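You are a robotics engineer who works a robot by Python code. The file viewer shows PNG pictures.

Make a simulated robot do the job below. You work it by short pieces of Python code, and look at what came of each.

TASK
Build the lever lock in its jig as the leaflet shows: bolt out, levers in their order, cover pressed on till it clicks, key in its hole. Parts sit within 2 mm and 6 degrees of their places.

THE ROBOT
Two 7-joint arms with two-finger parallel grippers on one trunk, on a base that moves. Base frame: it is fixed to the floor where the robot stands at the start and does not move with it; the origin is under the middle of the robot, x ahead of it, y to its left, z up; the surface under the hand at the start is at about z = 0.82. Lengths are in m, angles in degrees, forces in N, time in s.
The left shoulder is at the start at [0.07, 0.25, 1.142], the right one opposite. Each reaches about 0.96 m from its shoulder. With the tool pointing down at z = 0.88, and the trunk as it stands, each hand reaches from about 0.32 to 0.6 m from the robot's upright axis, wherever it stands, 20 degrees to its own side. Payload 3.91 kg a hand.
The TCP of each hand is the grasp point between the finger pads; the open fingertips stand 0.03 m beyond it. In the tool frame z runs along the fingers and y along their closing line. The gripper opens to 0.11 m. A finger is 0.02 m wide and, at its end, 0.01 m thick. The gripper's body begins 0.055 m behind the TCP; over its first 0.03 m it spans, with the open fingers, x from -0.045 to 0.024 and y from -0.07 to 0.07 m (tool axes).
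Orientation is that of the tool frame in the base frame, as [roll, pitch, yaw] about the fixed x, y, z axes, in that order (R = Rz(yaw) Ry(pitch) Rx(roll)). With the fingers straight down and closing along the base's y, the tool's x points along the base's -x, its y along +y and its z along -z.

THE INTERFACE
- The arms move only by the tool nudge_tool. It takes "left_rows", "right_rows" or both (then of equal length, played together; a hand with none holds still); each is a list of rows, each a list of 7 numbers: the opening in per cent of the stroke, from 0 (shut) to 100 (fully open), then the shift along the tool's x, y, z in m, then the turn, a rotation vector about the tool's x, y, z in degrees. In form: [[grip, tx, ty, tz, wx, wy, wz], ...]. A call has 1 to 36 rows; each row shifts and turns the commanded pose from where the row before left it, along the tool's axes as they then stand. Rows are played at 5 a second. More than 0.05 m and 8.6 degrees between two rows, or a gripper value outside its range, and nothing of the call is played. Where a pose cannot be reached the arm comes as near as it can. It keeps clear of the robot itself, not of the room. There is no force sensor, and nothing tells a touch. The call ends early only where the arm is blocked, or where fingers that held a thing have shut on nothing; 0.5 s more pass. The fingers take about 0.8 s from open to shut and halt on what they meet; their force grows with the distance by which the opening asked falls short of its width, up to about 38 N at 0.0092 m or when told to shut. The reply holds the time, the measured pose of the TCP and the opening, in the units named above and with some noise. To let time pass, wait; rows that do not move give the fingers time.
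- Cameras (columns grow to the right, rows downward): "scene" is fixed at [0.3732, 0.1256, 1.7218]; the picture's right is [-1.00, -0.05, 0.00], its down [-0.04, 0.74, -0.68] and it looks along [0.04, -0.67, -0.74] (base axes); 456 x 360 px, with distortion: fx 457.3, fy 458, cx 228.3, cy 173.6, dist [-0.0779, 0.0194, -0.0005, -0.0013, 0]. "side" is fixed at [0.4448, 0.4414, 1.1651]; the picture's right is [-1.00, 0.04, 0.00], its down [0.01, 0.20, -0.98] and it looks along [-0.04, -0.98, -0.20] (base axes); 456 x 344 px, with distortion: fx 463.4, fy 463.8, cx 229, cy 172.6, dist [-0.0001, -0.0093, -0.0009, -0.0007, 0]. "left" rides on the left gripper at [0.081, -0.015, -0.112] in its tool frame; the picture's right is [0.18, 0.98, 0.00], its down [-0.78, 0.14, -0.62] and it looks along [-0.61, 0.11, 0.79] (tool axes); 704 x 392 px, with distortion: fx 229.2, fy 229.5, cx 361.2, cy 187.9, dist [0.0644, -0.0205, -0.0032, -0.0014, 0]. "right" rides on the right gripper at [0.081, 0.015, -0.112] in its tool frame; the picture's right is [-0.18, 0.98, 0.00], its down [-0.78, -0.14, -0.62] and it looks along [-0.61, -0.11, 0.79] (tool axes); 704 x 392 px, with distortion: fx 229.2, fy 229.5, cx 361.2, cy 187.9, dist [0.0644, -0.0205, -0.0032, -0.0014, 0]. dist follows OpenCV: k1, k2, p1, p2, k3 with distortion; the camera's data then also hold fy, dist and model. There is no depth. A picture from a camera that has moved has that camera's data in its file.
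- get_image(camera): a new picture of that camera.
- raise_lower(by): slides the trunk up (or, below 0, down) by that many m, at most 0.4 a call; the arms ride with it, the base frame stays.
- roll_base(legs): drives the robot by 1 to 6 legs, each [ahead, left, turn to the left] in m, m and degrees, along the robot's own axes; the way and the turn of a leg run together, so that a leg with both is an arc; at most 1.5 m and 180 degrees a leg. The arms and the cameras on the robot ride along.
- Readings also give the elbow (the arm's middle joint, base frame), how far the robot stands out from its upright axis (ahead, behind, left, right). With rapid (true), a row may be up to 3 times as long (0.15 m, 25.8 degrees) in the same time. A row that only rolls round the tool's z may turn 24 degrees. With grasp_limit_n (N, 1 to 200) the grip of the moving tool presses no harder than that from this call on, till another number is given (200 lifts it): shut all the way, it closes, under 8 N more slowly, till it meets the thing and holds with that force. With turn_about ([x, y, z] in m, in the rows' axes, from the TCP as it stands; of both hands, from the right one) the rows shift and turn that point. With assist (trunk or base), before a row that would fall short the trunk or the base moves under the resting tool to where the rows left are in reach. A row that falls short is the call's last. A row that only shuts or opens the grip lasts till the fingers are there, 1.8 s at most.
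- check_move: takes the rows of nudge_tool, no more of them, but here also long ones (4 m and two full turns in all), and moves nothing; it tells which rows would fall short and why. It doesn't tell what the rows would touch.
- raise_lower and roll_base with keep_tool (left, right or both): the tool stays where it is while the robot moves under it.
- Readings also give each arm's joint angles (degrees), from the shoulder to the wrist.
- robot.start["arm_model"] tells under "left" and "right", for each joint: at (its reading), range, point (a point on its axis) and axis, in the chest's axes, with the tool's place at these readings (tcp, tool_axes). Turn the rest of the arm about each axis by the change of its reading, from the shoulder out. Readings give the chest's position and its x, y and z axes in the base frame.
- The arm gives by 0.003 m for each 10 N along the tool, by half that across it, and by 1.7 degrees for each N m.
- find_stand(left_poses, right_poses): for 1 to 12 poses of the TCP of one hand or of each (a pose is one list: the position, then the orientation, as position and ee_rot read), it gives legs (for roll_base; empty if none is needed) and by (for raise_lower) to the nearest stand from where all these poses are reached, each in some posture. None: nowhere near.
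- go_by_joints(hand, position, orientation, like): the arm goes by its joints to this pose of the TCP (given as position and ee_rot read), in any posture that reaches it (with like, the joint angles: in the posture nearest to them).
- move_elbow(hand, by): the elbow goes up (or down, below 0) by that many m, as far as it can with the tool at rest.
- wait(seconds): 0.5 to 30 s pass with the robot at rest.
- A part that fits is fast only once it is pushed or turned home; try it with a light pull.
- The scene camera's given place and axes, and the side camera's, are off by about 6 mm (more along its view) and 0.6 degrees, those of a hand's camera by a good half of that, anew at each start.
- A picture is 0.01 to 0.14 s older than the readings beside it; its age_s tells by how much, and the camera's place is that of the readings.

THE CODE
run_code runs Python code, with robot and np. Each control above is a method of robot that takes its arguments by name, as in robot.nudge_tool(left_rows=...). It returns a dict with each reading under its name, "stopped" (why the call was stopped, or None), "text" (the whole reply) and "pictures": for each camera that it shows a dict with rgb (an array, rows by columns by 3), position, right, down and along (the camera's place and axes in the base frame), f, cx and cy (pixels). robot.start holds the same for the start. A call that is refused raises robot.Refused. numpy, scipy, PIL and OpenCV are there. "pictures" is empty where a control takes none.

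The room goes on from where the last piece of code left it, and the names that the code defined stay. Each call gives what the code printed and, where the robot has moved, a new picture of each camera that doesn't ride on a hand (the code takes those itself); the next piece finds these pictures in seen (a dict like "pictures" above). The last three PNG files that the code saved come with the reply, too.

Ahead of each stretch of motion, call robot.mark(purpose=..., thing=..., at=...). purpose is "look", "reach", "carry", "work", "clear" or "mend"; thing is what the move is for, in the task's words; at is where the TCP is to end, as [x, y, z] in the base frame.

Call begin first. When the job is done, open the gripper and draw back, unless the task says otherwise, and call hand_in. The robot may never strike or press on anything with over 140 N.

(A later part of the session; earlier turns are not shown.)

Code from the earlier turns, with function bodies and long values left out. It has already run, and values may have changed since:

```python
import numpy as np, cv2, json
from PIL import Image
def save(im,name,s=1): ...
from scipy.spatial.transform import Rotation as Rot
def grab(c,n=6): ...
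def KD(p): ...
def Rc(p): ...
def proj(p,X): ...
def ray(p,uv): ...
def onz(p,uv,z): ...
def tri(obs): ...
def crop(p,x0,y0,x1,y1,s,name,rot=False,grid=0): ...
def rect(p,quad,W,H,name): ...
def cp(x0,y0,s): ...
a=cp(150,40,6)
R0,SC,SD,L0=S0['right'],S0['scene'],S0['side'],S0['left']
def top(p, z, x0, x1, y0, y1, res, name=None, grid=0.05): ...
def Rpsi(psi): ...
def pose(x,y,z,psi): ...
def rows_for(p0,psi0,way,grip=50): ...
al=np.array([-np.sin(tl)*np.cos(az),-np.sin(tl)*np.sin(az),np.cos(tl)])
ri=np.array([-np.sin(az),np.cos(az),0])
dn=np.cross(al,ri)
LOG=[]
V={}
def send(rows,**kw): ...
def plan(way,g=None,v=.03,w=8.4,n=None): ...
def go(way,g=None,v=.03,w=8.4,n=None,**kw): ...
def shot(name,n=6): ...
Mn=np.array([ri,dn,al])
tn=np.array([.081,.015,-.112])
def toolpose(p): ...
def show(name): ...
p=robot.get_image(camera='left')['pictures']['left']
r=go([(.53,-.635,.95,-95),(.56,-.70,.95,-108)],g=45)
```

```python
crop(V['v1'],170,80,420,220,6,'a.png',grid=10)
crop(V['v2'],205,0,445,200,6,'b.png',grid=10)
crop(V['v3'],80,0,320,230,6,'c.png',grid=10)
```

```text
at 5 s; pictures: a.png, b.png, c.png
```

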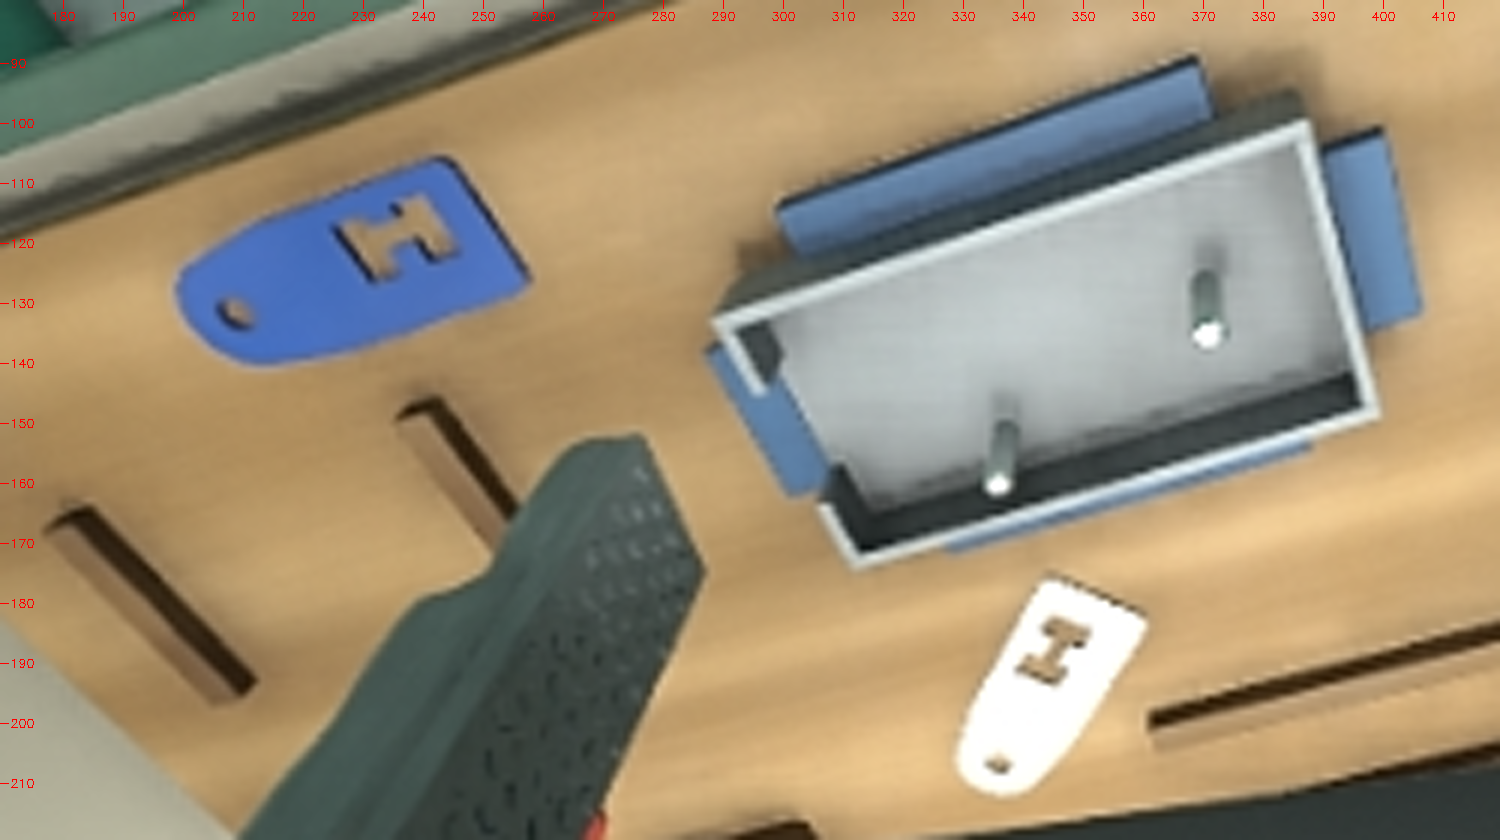

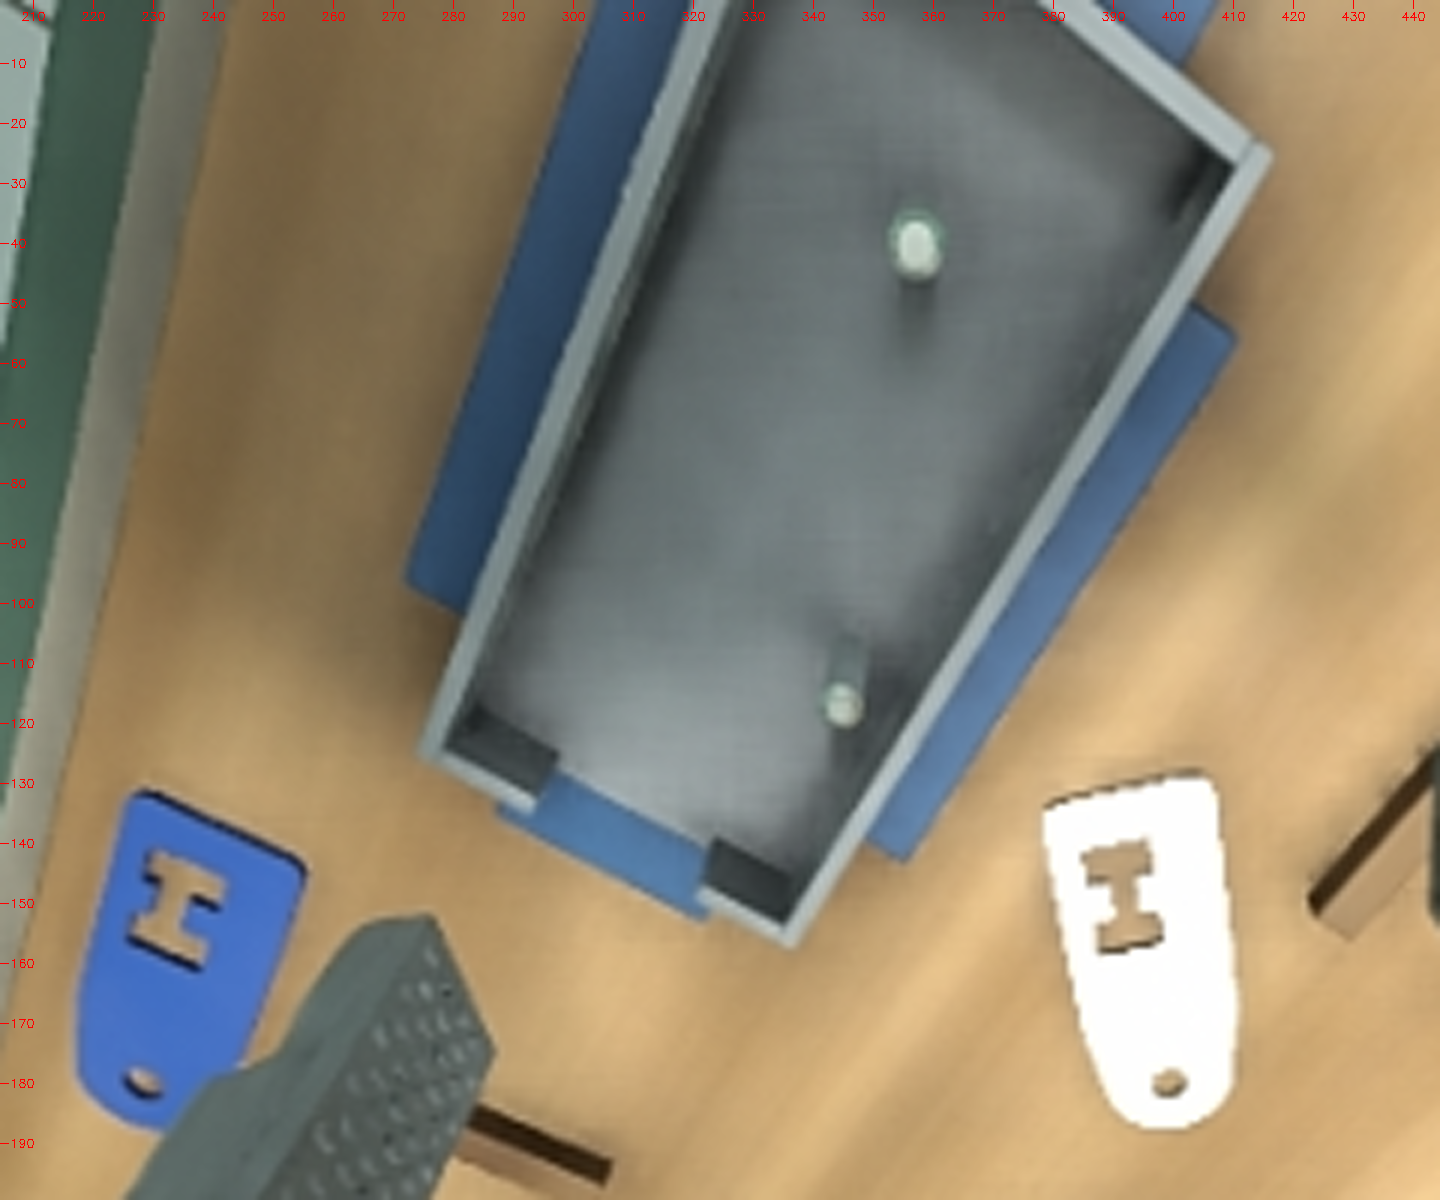

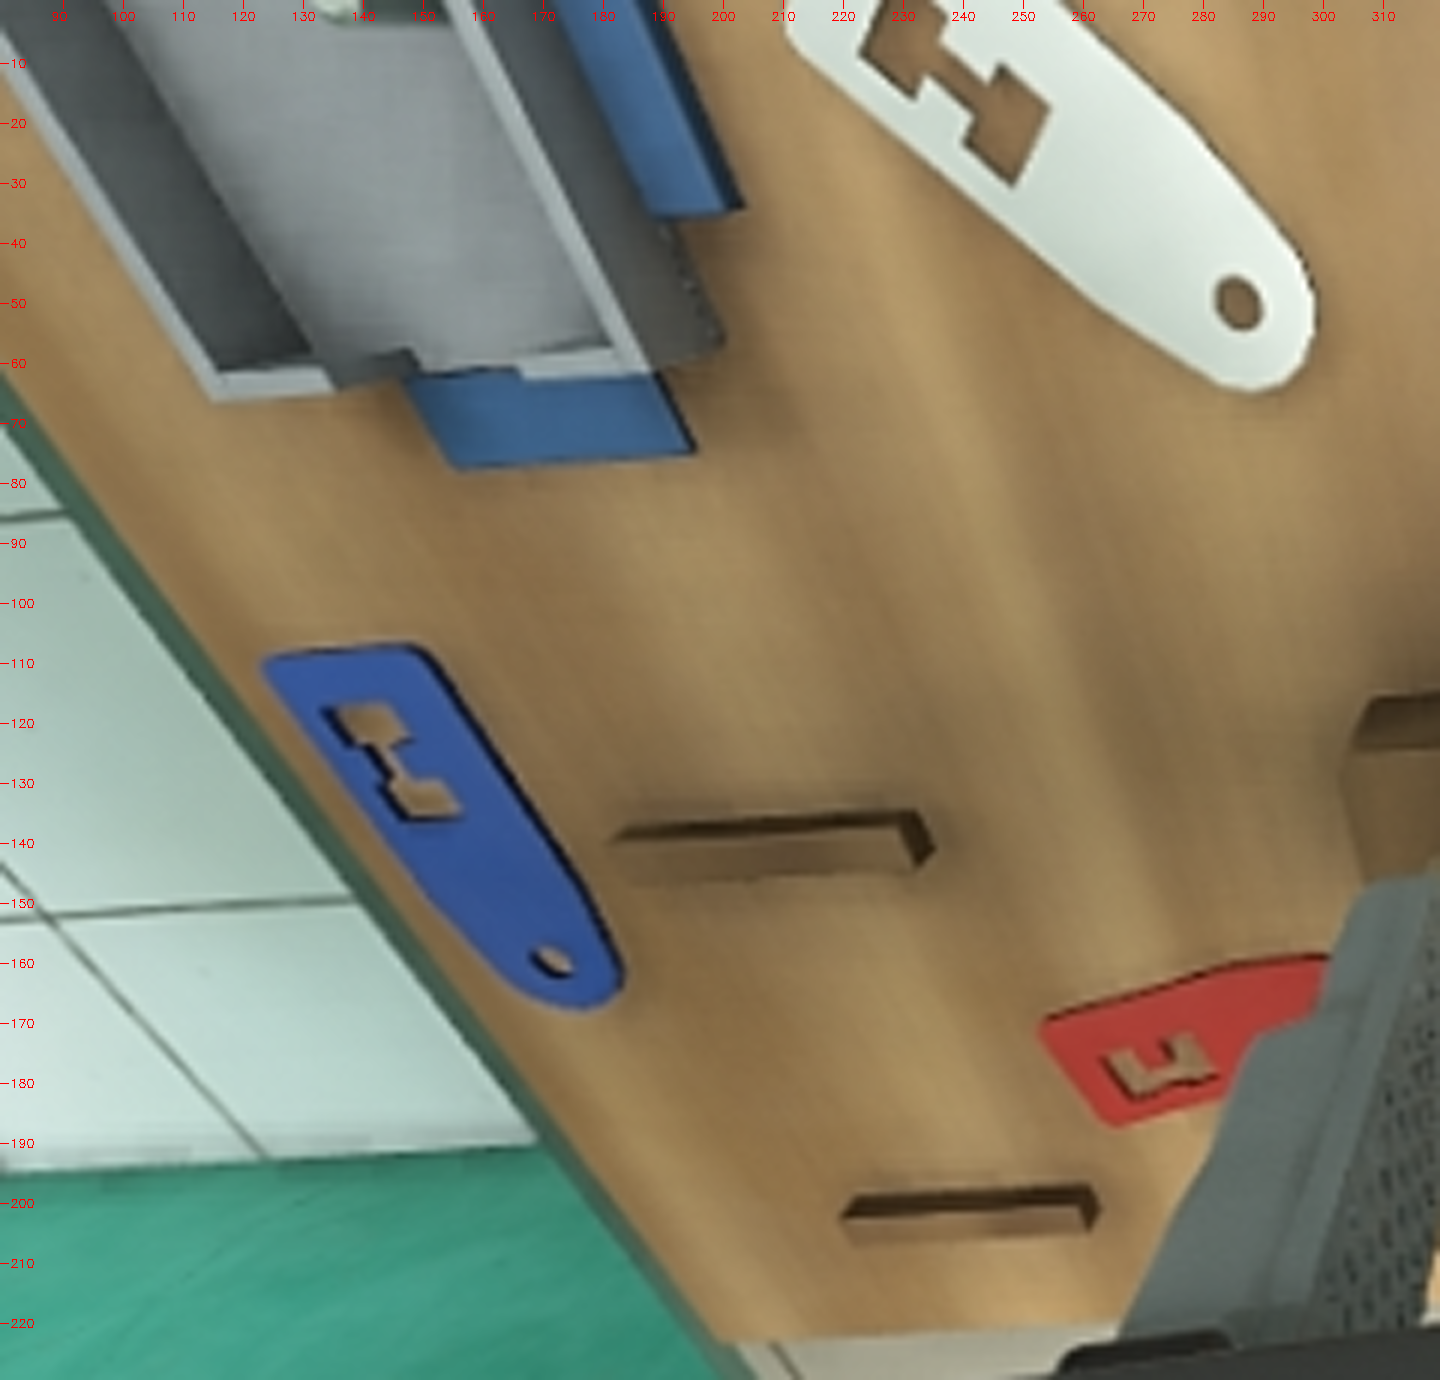

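```python
from scipy.optimize import least_squares
a1=cp(170,80,6);a2=cp(205,0,6);a3=cp(80,0,6);b3=cp(270,50,7)
OBS={
'c1':{'v0':a(1240,509),'v1':a1(1310,119)},
'c2':{'v0':a(1195,701),'v1':a1(1381,416),'v2':a2(1274,153)},
'c3':{'v0':a(777,614),'v1':a1(856,571),'v2':a2(794,949),'v3':a3(651,373)},
'c4':{'v0':a(776,394),'v1':a1(711,320),'v2':a2(416,755),'v3':a3(211,404)},
'pivot':{'v0':a(1118,597),'v1':a1(1208,333),'v2':a2(916,243)},
'post':{'v0':a(922,615),'v1':a1(997,482),'v2':a2(843,706)},
'blueh':{'v0':a(362,161),'v1':a1(234,313),'v2':a2(143,1083),'v3':a3(551,962)},
'whiteh':{'v1':a1(998,765),'v2':a2(1169,1083),'v3':a3(1238,303)},
'greenh':{'v0':a(190,758),'v3':b3(504,1058)},
'jb':{'v0':a(744,540),'v1':a1(790,497),'v2':a2(705,922),'v3':a3(692,455)},
'jf':{'v0':a(744,407),'v1':a1(705,350),'v2':a2(496,812),'v3':a3(455,470)},
'r1':{'v0':a(521,514),'v2':a2(612,1163),'v3':a3(917,810)},
'r2':{'v0':a(152,428),'v1':a1(258,683),'v3':a3(1088,1185)},
'n1':{'v1':a1(755,396),'v2':a2(529,813),'v3':a3(338,394)},
'n2':{'v1':a1(818,508),'v2':a2(695,897),'v3':a3(523,381)},
}
FING=[((1,-1,.11),(276.5,151.5)),((-1,-1,.11),(287,175)),((1,1,.11),(444.3,124)),((-1,1,.11),(442.7,151)),((1,1,.0495),b3(886,578))]
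def pj(Xc):
    Xc=np.atleast_2d(Xc);x=Xc[:,0]/Xc[:,2];y=Xc[:,1]/Xc[:,2];r2=x*x+y*y;k1,k2,p1,p2,k3=R0['dist'];f=1+k1*r2+k2*r2*r2
    return np.c_[(x*f+2*p1*x*y+p2*(r2+2*x*x))*229.2+361.2,(y*f+p1*(r2+2*y*y)+2*p2*x*y)*229.5+187.9]
def prior(k):
    t,R=toolpose(V[k]); return (t+np.array(V[k]['log']['right_position']))/2,R
def BA(usef=True,verbose=True):
    views=sorted({v for o in OBS.values() for v in o}); names=list(OBS)
    pr={k:prior(k) for k in views}
    X0=[tri([(V[v],uv) for v,uv in OBS[n].items()])[0] for n in names]
    x0=np.r_[np.zeros(6),.03,.01,0,np.zeros(6*len(views)),np.ravel(X0)]
    def un(x):
        M=Rot.from_rotvec(x[3:6]).as_matrix()@Mn;t=tn+x[:3]
        T={k:(pr[k][0]+x[9+6*i:12+6*i],Rot.from_rotvec(x[12+6*i:15+6*i]).as_matrix()@pr[k][1]) for i,k in enumerate(views)}
        return M,t,T,dict(zip(names,x[9+6*len(views):].reshape(-1,3)))
    def res(x):
        M,t,T,X=un(x);r=[]
        for n in names:
            for v,uv in OBS[n].items(): r+=list((pj(M@(T[v][1].T@(X[n]-T[v][0])-t))[0]-uv)/.35)
        if usef:
            for (sx,sy,w),uv in FING: r+=list((pj(M@(np.array([sx*x[7],sy*(w/2+x[8]),x[6]])-t))[0]-uv)/.5)
        r+=list(x[:3]/.004)+list(x[3:6]/.008)+[(x[6]-.03)/.0006,(x[7]-.01)/.0005,x[8]/.0005]
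        d=x[9:9+6*len(views)].reshape(-1,6); r+=list((d[:,:3]/.0008).ravel())+list((d[:,3:]/.0015).ravel())
        z=np.array([X[n][2] for n in('c1','c2','c3','c4','n1','n2')]);r+=list((z-z.mean())/.0001)
        z=np.array([X[n][2] for n in('blueh','whiteh','greenh')]);r+=list((z-z.mean())/.0001)
        return np.array(r)
    s=least_squares(res,x0,x_scale=.001,loss='soft_l1',f_scale=2)
    M,t,T,X=un(s.x); sd=np.sqrt(np.diag(np.linalg.inv(s.jac.T@s.jac)))
    if verbose:
        print('cost',s.cost,len(s.fun)-len(x0),'mount dt',(s.x[:3]*1e3).round(2),(sd[:3]*1e3).round(2),'rot',np.degrees(s.x[3:6]).round(2),np.degrees(sd[3:6]).round(2),s.x[6:9].round(4))
        for i,k in enumerate(views): print(k,'-cam',((T[k][0]-toolpose(V[k])[0])*1e3).round(1),'-meas',((T[k][0]-V[k]['log']['right_position'])*1e3).round(1),'-cmd',((T[k][0]-V[k]['cmd']['p'])*1e3).round(1),np.degrees(s.x[12+6*i:15+6*i]).round(2))
        for n in names: print(n,X[n].round(4),[np.round(pj(M@(T[v][1].T@(X[n]-T[v][0])-t))[0]-uv,1).tolist() for v,uv in OBS[n].items()])
        print([np.round(pj(M@(np.array([sx*s.x[7],sy*(w/2+s.x[8]),s.x[6]])-t))[0]-uv,1).tolist() for (sx,sy,w),uv in FING])
    return M,t,T,X
BA(False);Mc,tc,TT,XX=BA(True)
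```

```text
cost 14.06753275771937 60 mount dt [-5.02  1.15 -0.07] [1.62 1.67 4.  ] rot [-0.13  0.1  -0.08] [0.21 0.26 0.31] [0.03 0.01 0.  ]
v0 -cam [-0.3 -0.4  0.7] -meas [ 0.1  1.4 -0.3] -cmd [ 0.1  1.4 -0.3] [0.01 0.01 0.01]
v1 -cam [-0.9  0.3  0.9] -meas [ 0.7 -1.  -1.2] -cmd [-0.8  2.1 -0.3] [ 0.    0.01 -0.02]
v2 -cam [ 1.2 -0.   0. ] -meas [-0.8 -1.1 -0.1] -cmd [-1.8  2.3 -0.5] [ 0.   -0.    0.06]
v3 -cam [ 0.1  0.4 -0.2] -meas [-0.   0.4  0.2] -cmd [ 0.2  2.5 -0.3] [-0.    0.01 -0.06]
c1 [ 0.4542 -0.4727  0.854 ] [[0.3, -0.2], [-0.1, 0.2]]
c2 [ 0.5067 -0.4961  0.854 ] [[0.0, 0.4], [0.0, -0.0], [-0.1, -0.0]]
c3 [ 0.4621 -0.5988  0.854 ] [[-0.2, 0.4], [-0.4, -0.1], [0.1, -0.1], [-0.0, -0.1]]
c4 [ 0.4088 -0.5757  0.854 ] [[0.1, 0.4], [-0.2, -0.2], [-0.3, -0.1], [0.3, -0.1]]
pivot [ 0.4699 -0.5083  0.8587] [[-0.1, -0.1], [0.2, -0.0], [-0.1, 0.1]]
post [ 0.4662 -0.5596  0.8575] [[0.1, -0.3], [0.2, 0.0], [-0.1, 0.2]]
blueh [ 0.3505 -0.6516  0.8373] [[-0.1, 0.1], [0.2, 0.0], [-0.1, -0.0], [-0.1, 0.2]]
whiteh [ 0.5295 -0.6271  0.8374] [[0.3, -0.3], [0.2, -0.1], [0.0, 0.3]]
greenh [ 0.484  -0.7899  0.8374] [[-0.1, 0.0], [0.0, -0.1]]
jb [ 0.4466 -0.6059  0.8369] [[0.1, -0.3], [-0.0, 0.4], [0.1, -0.1], [-0.0, 0.0]]
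jf [ 0.4141 -0.5918  0.8361] [[-0.0, -0.4], [0.0, 0.2], [0.0, 0.1], [-0.0, -0.1]]
r1 [ 0.4309 -0.6601  0.836 ] [[0.0, -0.3], [0.3, 0.0], [-0.1, 0.1]]
r2 [ 0.3967 -0.7372  0.8362] [[0.1, 0.2], [-0.2, -0.1], [0.0, -0.1]]
n1 [ 0.4238 -0.5823  0.854 ] [[-0.1, 0.2], [0.2, 0.2], [-0.4, 0.1]]
n2 [ 0.447  -0.5922  0.854 ] [[-0.1, -0.4], [-0.1, 0.0], [0.3, -0.2]]
[[0.6, -0.8], [1.2, -0.6], [-4.3, -1.1], [-3.6, -0.5], [-3.7, -0.8]]
cost 16.943842690017227 70 mount dt [-5.51 -0.29  1.85] [0.79 0.51 1.21] rot [-0.22 -0.04  0.09] [0.2  0.15 0.13] [0.03   0.0097 0.0009]
v0 -cam [-0.6 -0.6  0.4] -meas [-0.2  1.3 -0.7] -cmd [-0.2  1.3 -0.7] [ 0.02  0.02 -0.  ]
v1 -cam [-1.   0.3  0.9] -meas [ 0.6 -1.1 -1.2] -cmd [-0.9  2.  -0.3] [ 0.    0.01 -0.02]
v2 -cam [ 1.4 -0.1  0.2] -meas [-0.6 -1.1  0.1] -cmd [-1.6  2.3 -0.3] [-0.01 -0.    0.06]
v3 -cam [ 0.3  0.7 -0.2] -meas [0.2 0.6 0.3] -cmd [ 0.4  2.7 -0.2] [-0.    0.01 -0.06]
c1 [ 0.4533 -0.4735  0.8532] [[0.3, -0.2], [-0.1, 0.2]]
c2 [ 0.5055 -0.4966  0.8532] [[-0.0, 0.4], [-0.0, -0.0], [-0.1, -0.0]]
c3 [ 0.4615 -0.599   0.8532] [[-0.3, 0.4], [-0.4, -0.1], [0.1, -0.1], [-0.0, -0.1]]
c4 [ 0.4084 -0.5762  0.8532] [[0.0, 0.3], [-0.2, -0.2], [-0.2, -0.1], [0.3, -0.2]]
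pivot [ 0.4689 -0.5089  0.8579] [[-0.1, -0.1], [0.2, 0.0], [-0.0, 0.0]]
post [ 0.4655 -0.5599  0.8567] [[0.1, -0.3], [0.2, 0.1], [-0.1, 0.1]]
blueh [ 0.3507 -0.6519  0.8365] [[-0.0, 0.1], [0.2, 0.0], [-0.1, 0.0], [-0.1, 0.2]]
whiteh [ 0.5286 -0.6268  0.8365] [[0.3, -0.3], [0.2, -0.1], [0.0, 0.3]]
greenh [ 0.4841 -0.7889  0.8365] [[-0.0, 0.0], [-0.0, -0.0]]
jb [ 0.4461 -0.606   0.8361] [[0.0, -0.3], [-0.0, 0.4], [0.1, -0.1], [-0.0, 0.0]]
jf [ 0.4138 -0.5921  0.8353] [[-0.0, -0.4], [0.1, 0.2], [0.0, 0.1], [-0.0, -0.1]]
r1 [ 0.4308 -0.66    0.8351] [[0.0, -0.3], [0.3, 0.1], [-0.1, 0.1]]
r2 [ 0.397  -0.737   0.8353] [[0.1, 0.2], [-0.2, -0.1], [0.0, -0.0]]
n1 [ 0.4234 -0.5827  0.8531] [[-0.1, 0.2], [0.2, 0.2], [-0.4, 0.1]]
n2 [ 0.4465 -0.5924  0.8532] [[-0.1, -0.4], [-0.1, 0.0], [0.3, -0.2]]
[[-0.0, 0.2], [0.3, 0.0], [-0.1, -0.3], [0.1, 0.0], [-0.3, 0.1]]
at 5 s; pictures: none, as the robot has not moved
```

```python
def cal(k,T=None):
    t,R=T or TT.get(k) or prior(k); A=Mc@R.T
    return dict(V[k],position=t+R@tc,right=A[0],down=A[1],along=A[2])
def ortho(p,o,head,z,xr,yr,res=.0001,name=None,grid=.005,lines=False):
    """plane picture: right=+x (heading head), up=+y, origin o"""
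    h=np.radians(head);ex=np.array([np.cos(h),np.sin(h),0]);ey=np.array([-np.sin(h),np.cos(h),0])
    xs=np.arange(xr[0],xr[1],res);ys=np.arange(yr[1],yr[0],-res);X,Y=np.meshgrid(xs,ys)
    W=np.array([o[0],o[1],z])+X.reshape(-1,1)*ex+Y.reshape(-1,1)*ey
    uv=pj((W-p['position'])@Rc(p).T).astype('f4')
    im=cv2.remap(p['rgb'],uv[:,0].reshape(X.shape),uv[:,1].reshape(X.shape),cv2.INTER_CUBIC)
    if grid:
        for g in np.arange(np.ceil(xr[0]/grid)*grid,xr[1],grid):
            r=int(round((g-xr[0])/res)); cv2.line(im,(r,0),(r,8),(255,0,0),1); cv2.putText(im,'%d'%round(g*1e3),(r-10,22),0,.4,(255,0,0),1)
            for g2 in np.arange(np.ceil(yr[0]/grid)*grid,yr[1],grid): cv2.circle(im,(r,int(round((yr[1]-g2)/res))),1,(255,0,255),-1)
        for g in np.arange(np.ceil(yr[0]/grid)*grid,yr[1],grid):
            r=int(round((yr[1]-g)/res)); cv2.line(im,(0,r),(8,r),(255,0,0),1); cv2.putText(im,'%d'%round(g*1e3),(10,r+4),0,.4,(255,0,0),1)
    if name: Image.fromarray(im).save(name)
    return im
p3=cal('v3')
for n,(X,Y),z in [('tailL',(690,898),.837),('tailR',(833,872),.837),('headLb',(514,207),.834),('headRb',(696,158),.834),('headLt',(512,234),.847),('headRt',(699,186),.847),('neckL',(583,470),.837),('neckR',(750,432),.837),('stump',(699,634),.851),('blk_b',(535,448),.834),('blk_t',(527,512),.856),('blk_ft',(562,806),.856)]:
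    print(n,onz(p3,b3(X,Y),z)[0].round(4))
i1=ortho(p3,(.56,-.70),72,.837,(-.075,.055),(-.025,.035));i2=ortho(p3,(.56,-.70),72,.847,(-.075,.055),(-.025,.025))
Image.fromarray(np.vstack([i1,i2])).save('a.png')
i1=ortho(p3,XX['whiteh'],110,.8365,(-.015,.065),(-.02,.02));i2=ortho(cal('v2'),XX['whiteh'],110,.8365,(-.015,.065),(-.02,.02));i3=ortho(cal('v1'),XX['blueh'],72,.8365,(-.015,.065),(-.02,.02))
Image.fromarray(np.vstack([i1,i2,i3])).save('b.png')
crop(p3,430,0,704,270,5,'c.png')
```

```text
tailL [ 0.5307 -0.7726  0.837 ]
tailR [ 0.5543 -0.7792  0.837 ]
headLb [ 0.5589 -0.6673  0.834 ]
headRb [ 0.5821 -0.6733  0.834 ]
headLt [ 0.5594 -0.6676  0.847 ]
headRt [ 0.582  -0.6736  0.847 ]
neckL [ 0.5507 -0.7001  0.837 ]
neckR [ 0.5738 -0.7063  0.837 ]
stump [ 0.5567 -0.7237  0.851 ]
blk_b [ 0.5456 -0.6951  0.834 ]
blk_t [ 0.5455 -0.6955  0.856 ]
blk_ft [ 0.5272 -0.7366  0.856 ]
at 5 s; pictures: a.png, b.png, c.png
```

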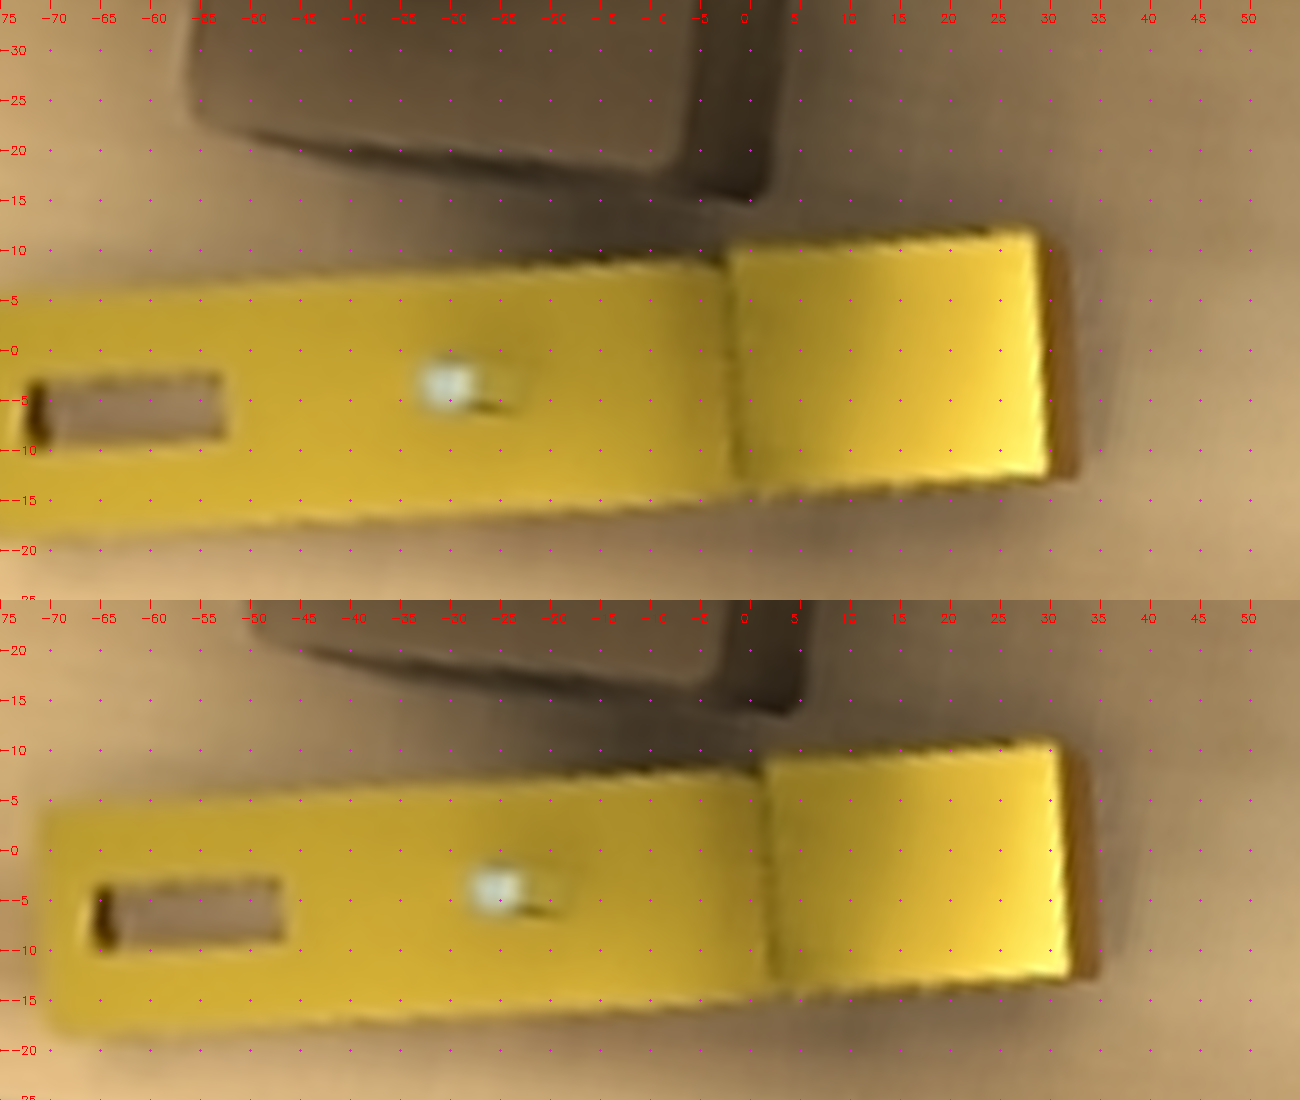

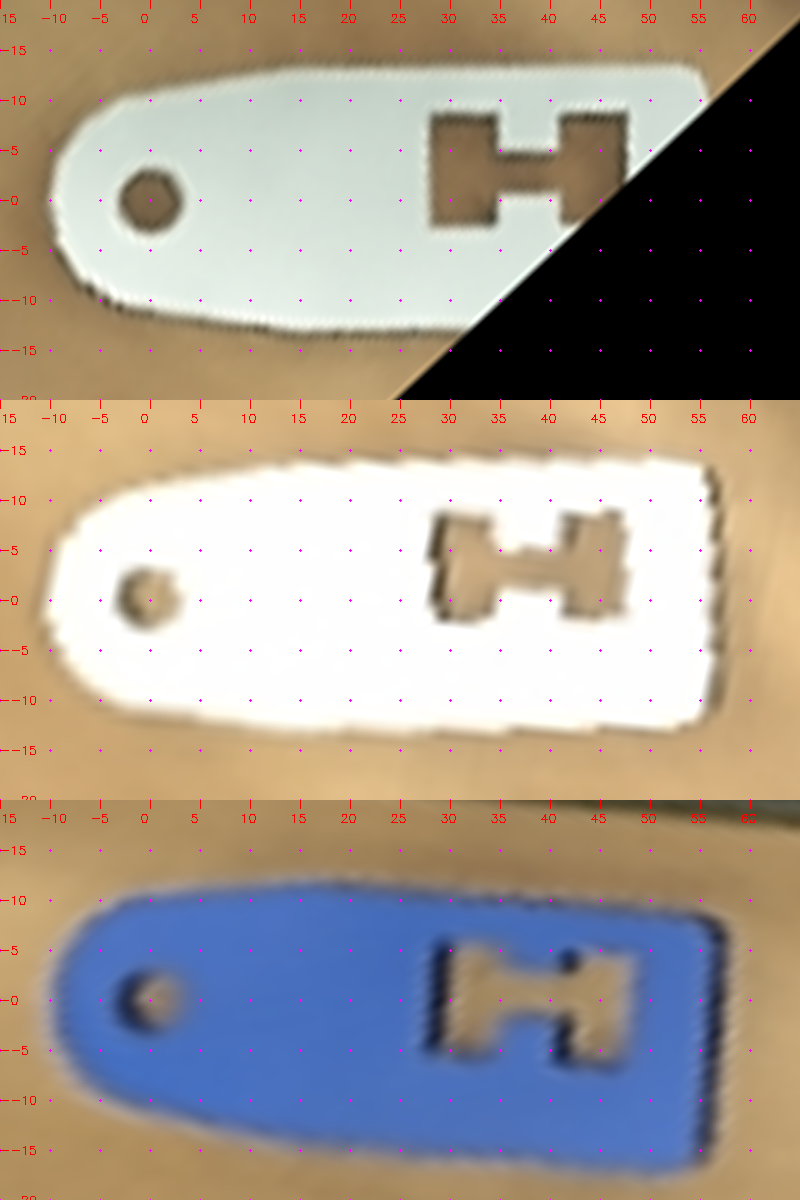

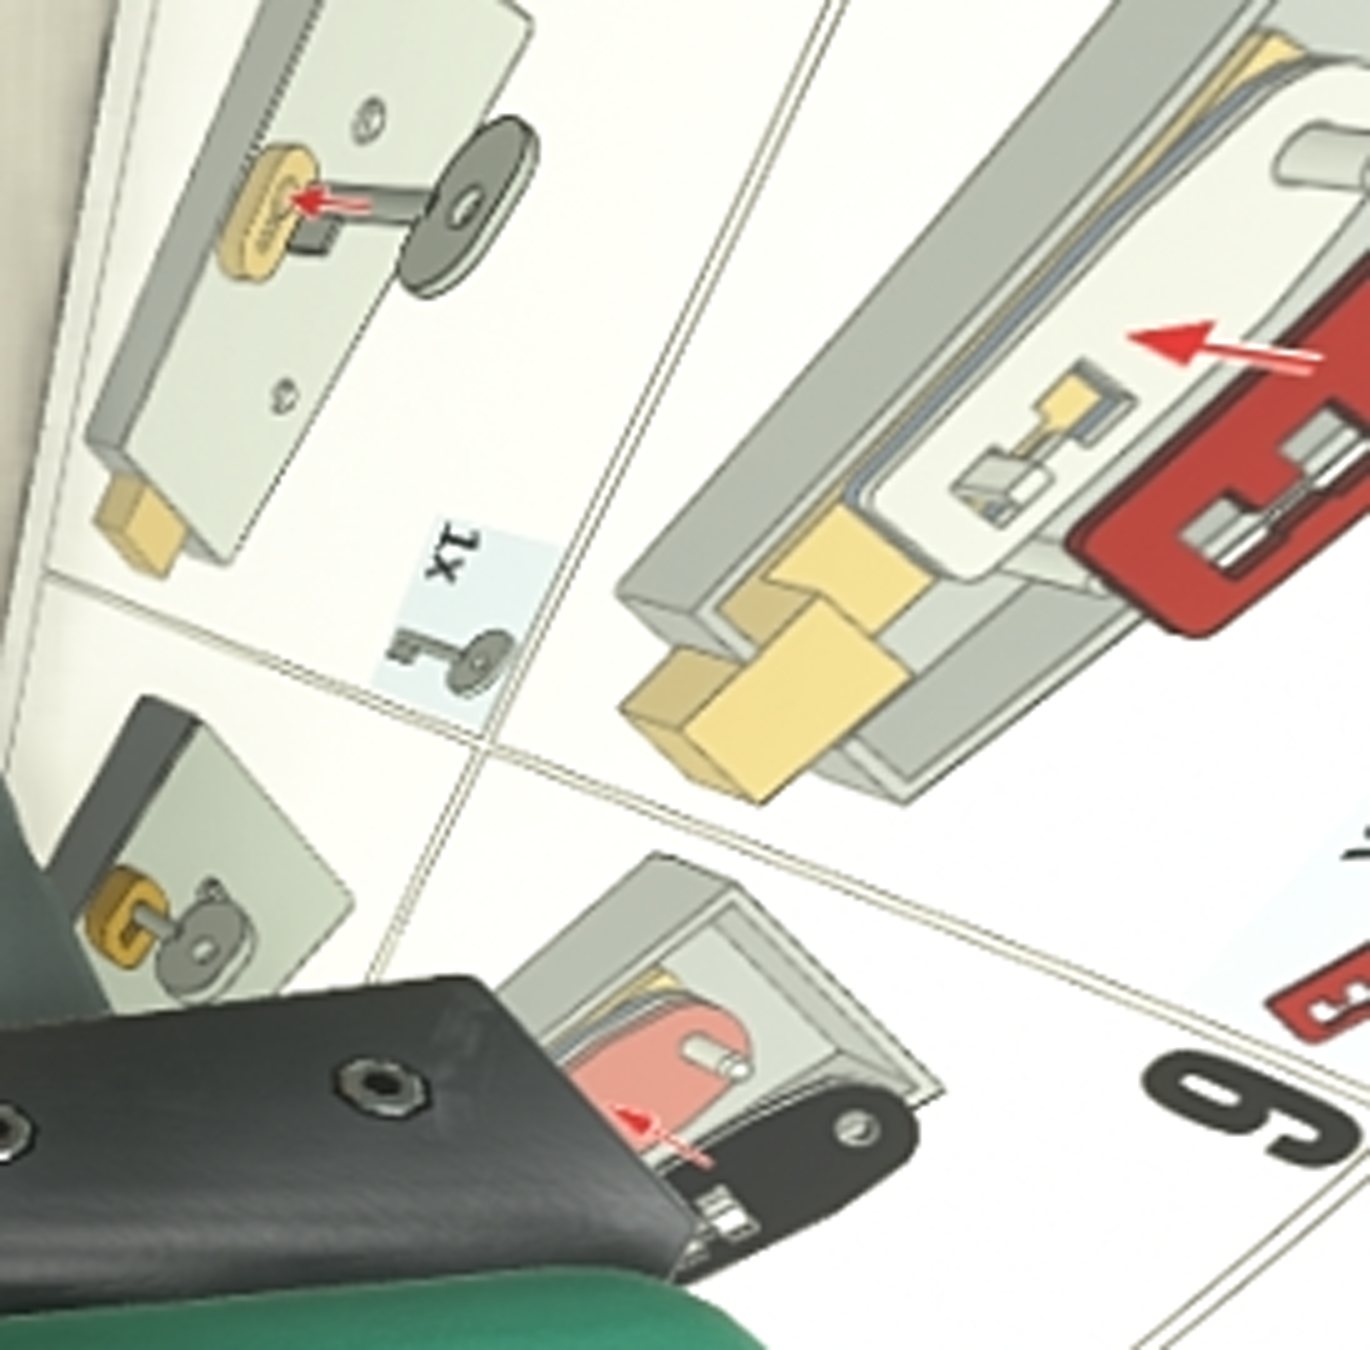

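```python
OFF=np.array([.0003,.0025,-.0003])
robot.mark(purpose='reach',thing='bolt',at=[.570,-.672,.866])
t=np.array([.5701,-.6723,.892])-OFF
try: r=go([(t[0],t[1],.912,-260),(*t,-285)],g=34,w=20,v=.02)
except robot.Refused as e: print(e)
```

```text
row 1 steps farther than a row can; nothing moved
at 5 s; pictures: scene, side
```

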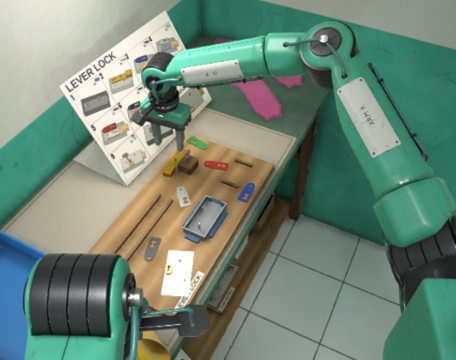

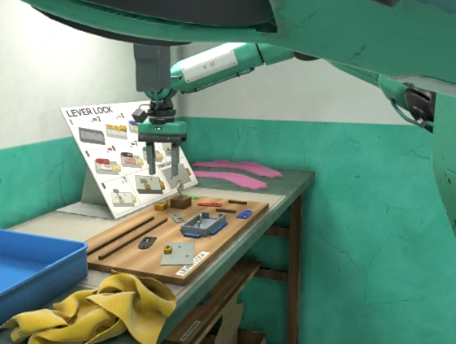

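```python
r=go([(t[0],t[1],.915,-240),(*t,-285)],g=34,v=.02); shot('v4'); show('v4')
save(V['v4']['rgb'],'a.png',2)
crop(V['v4'],270,0,510,200,6,'b.png',grid=10)
```

```text
t 10.4 stopped None cmd [ 0.5698 -0.6748  0.8923] -285.0 meas [0.5672, -0.6733, 0.8917] [179.9, 0.0, -105.3] w 0.0378 q7 81.4
v4 fromcam [ 0.5686 -0.6729  0.8906] [ 1.7991e+02  1.5000e-01 -1.0526e+02] meas [0.5672, -0.6733, 0.8917] [179.9, 0.0, -105.3] mount [ 0.0805  0.0137 -0.1107]
at 10 s; pictures: scene, side, a.png, b.png
```

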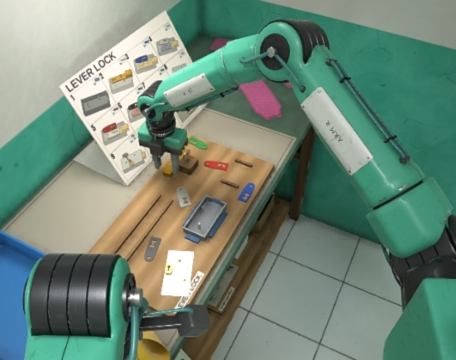

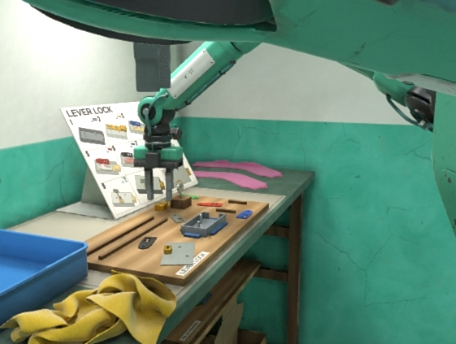

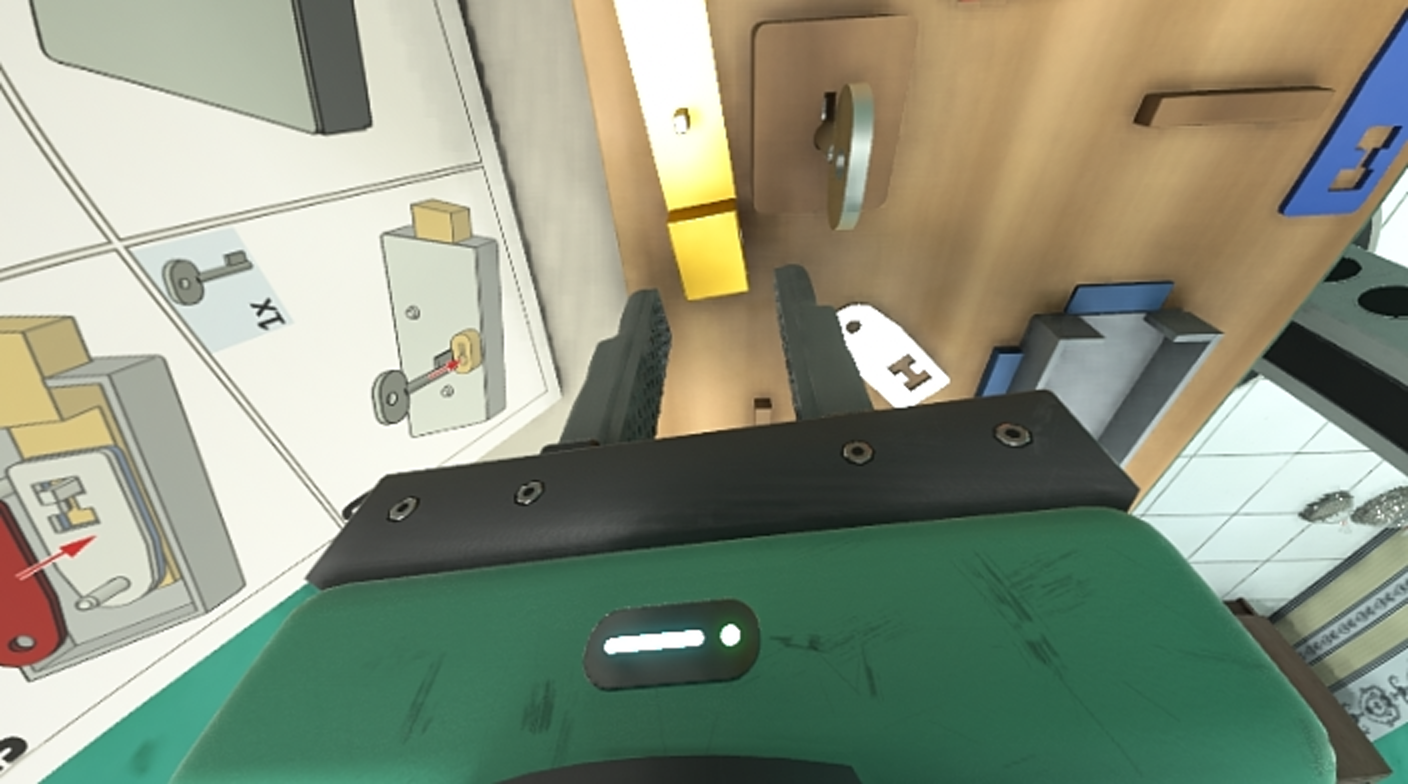

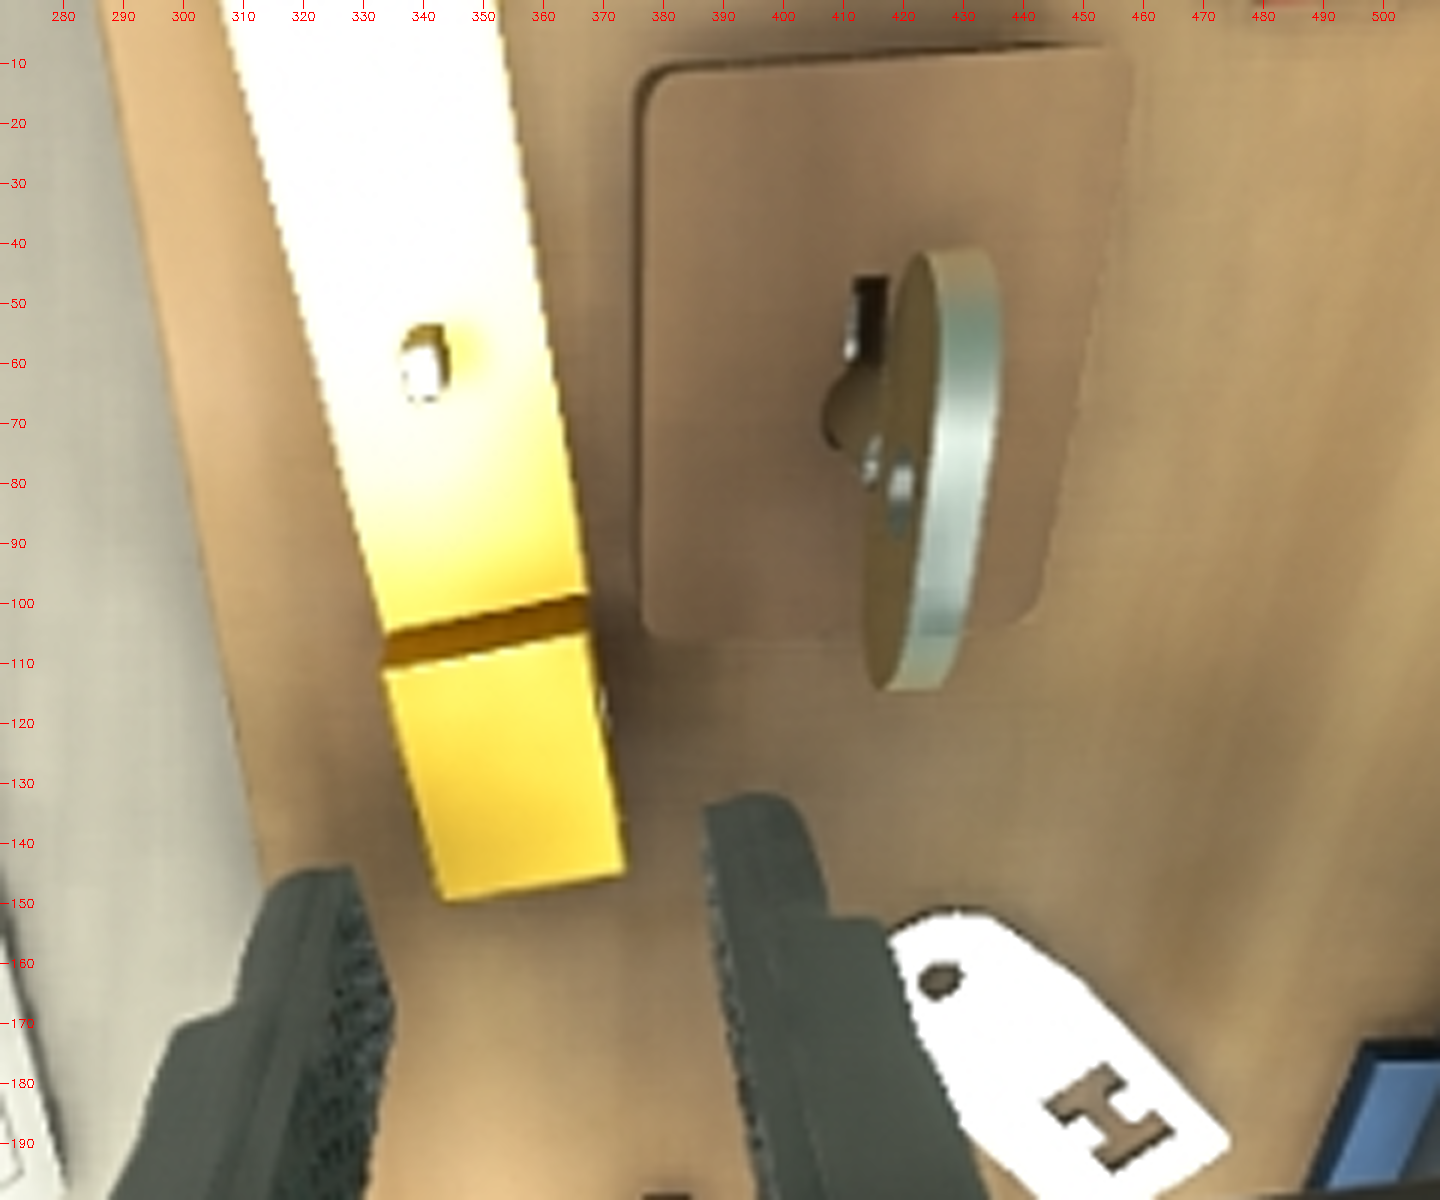

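```python
crop(V['v4'],480,20,704,190,6,'a.png',grid=10)
crop(V['v1'],410,0,570,180,7,'b.png',grid=10)
crop(V['v0'],355,95,495,215,8,'c.png',grid=10)
```

```text
at 10 s; pictures: a.png, b.png, c.png
```

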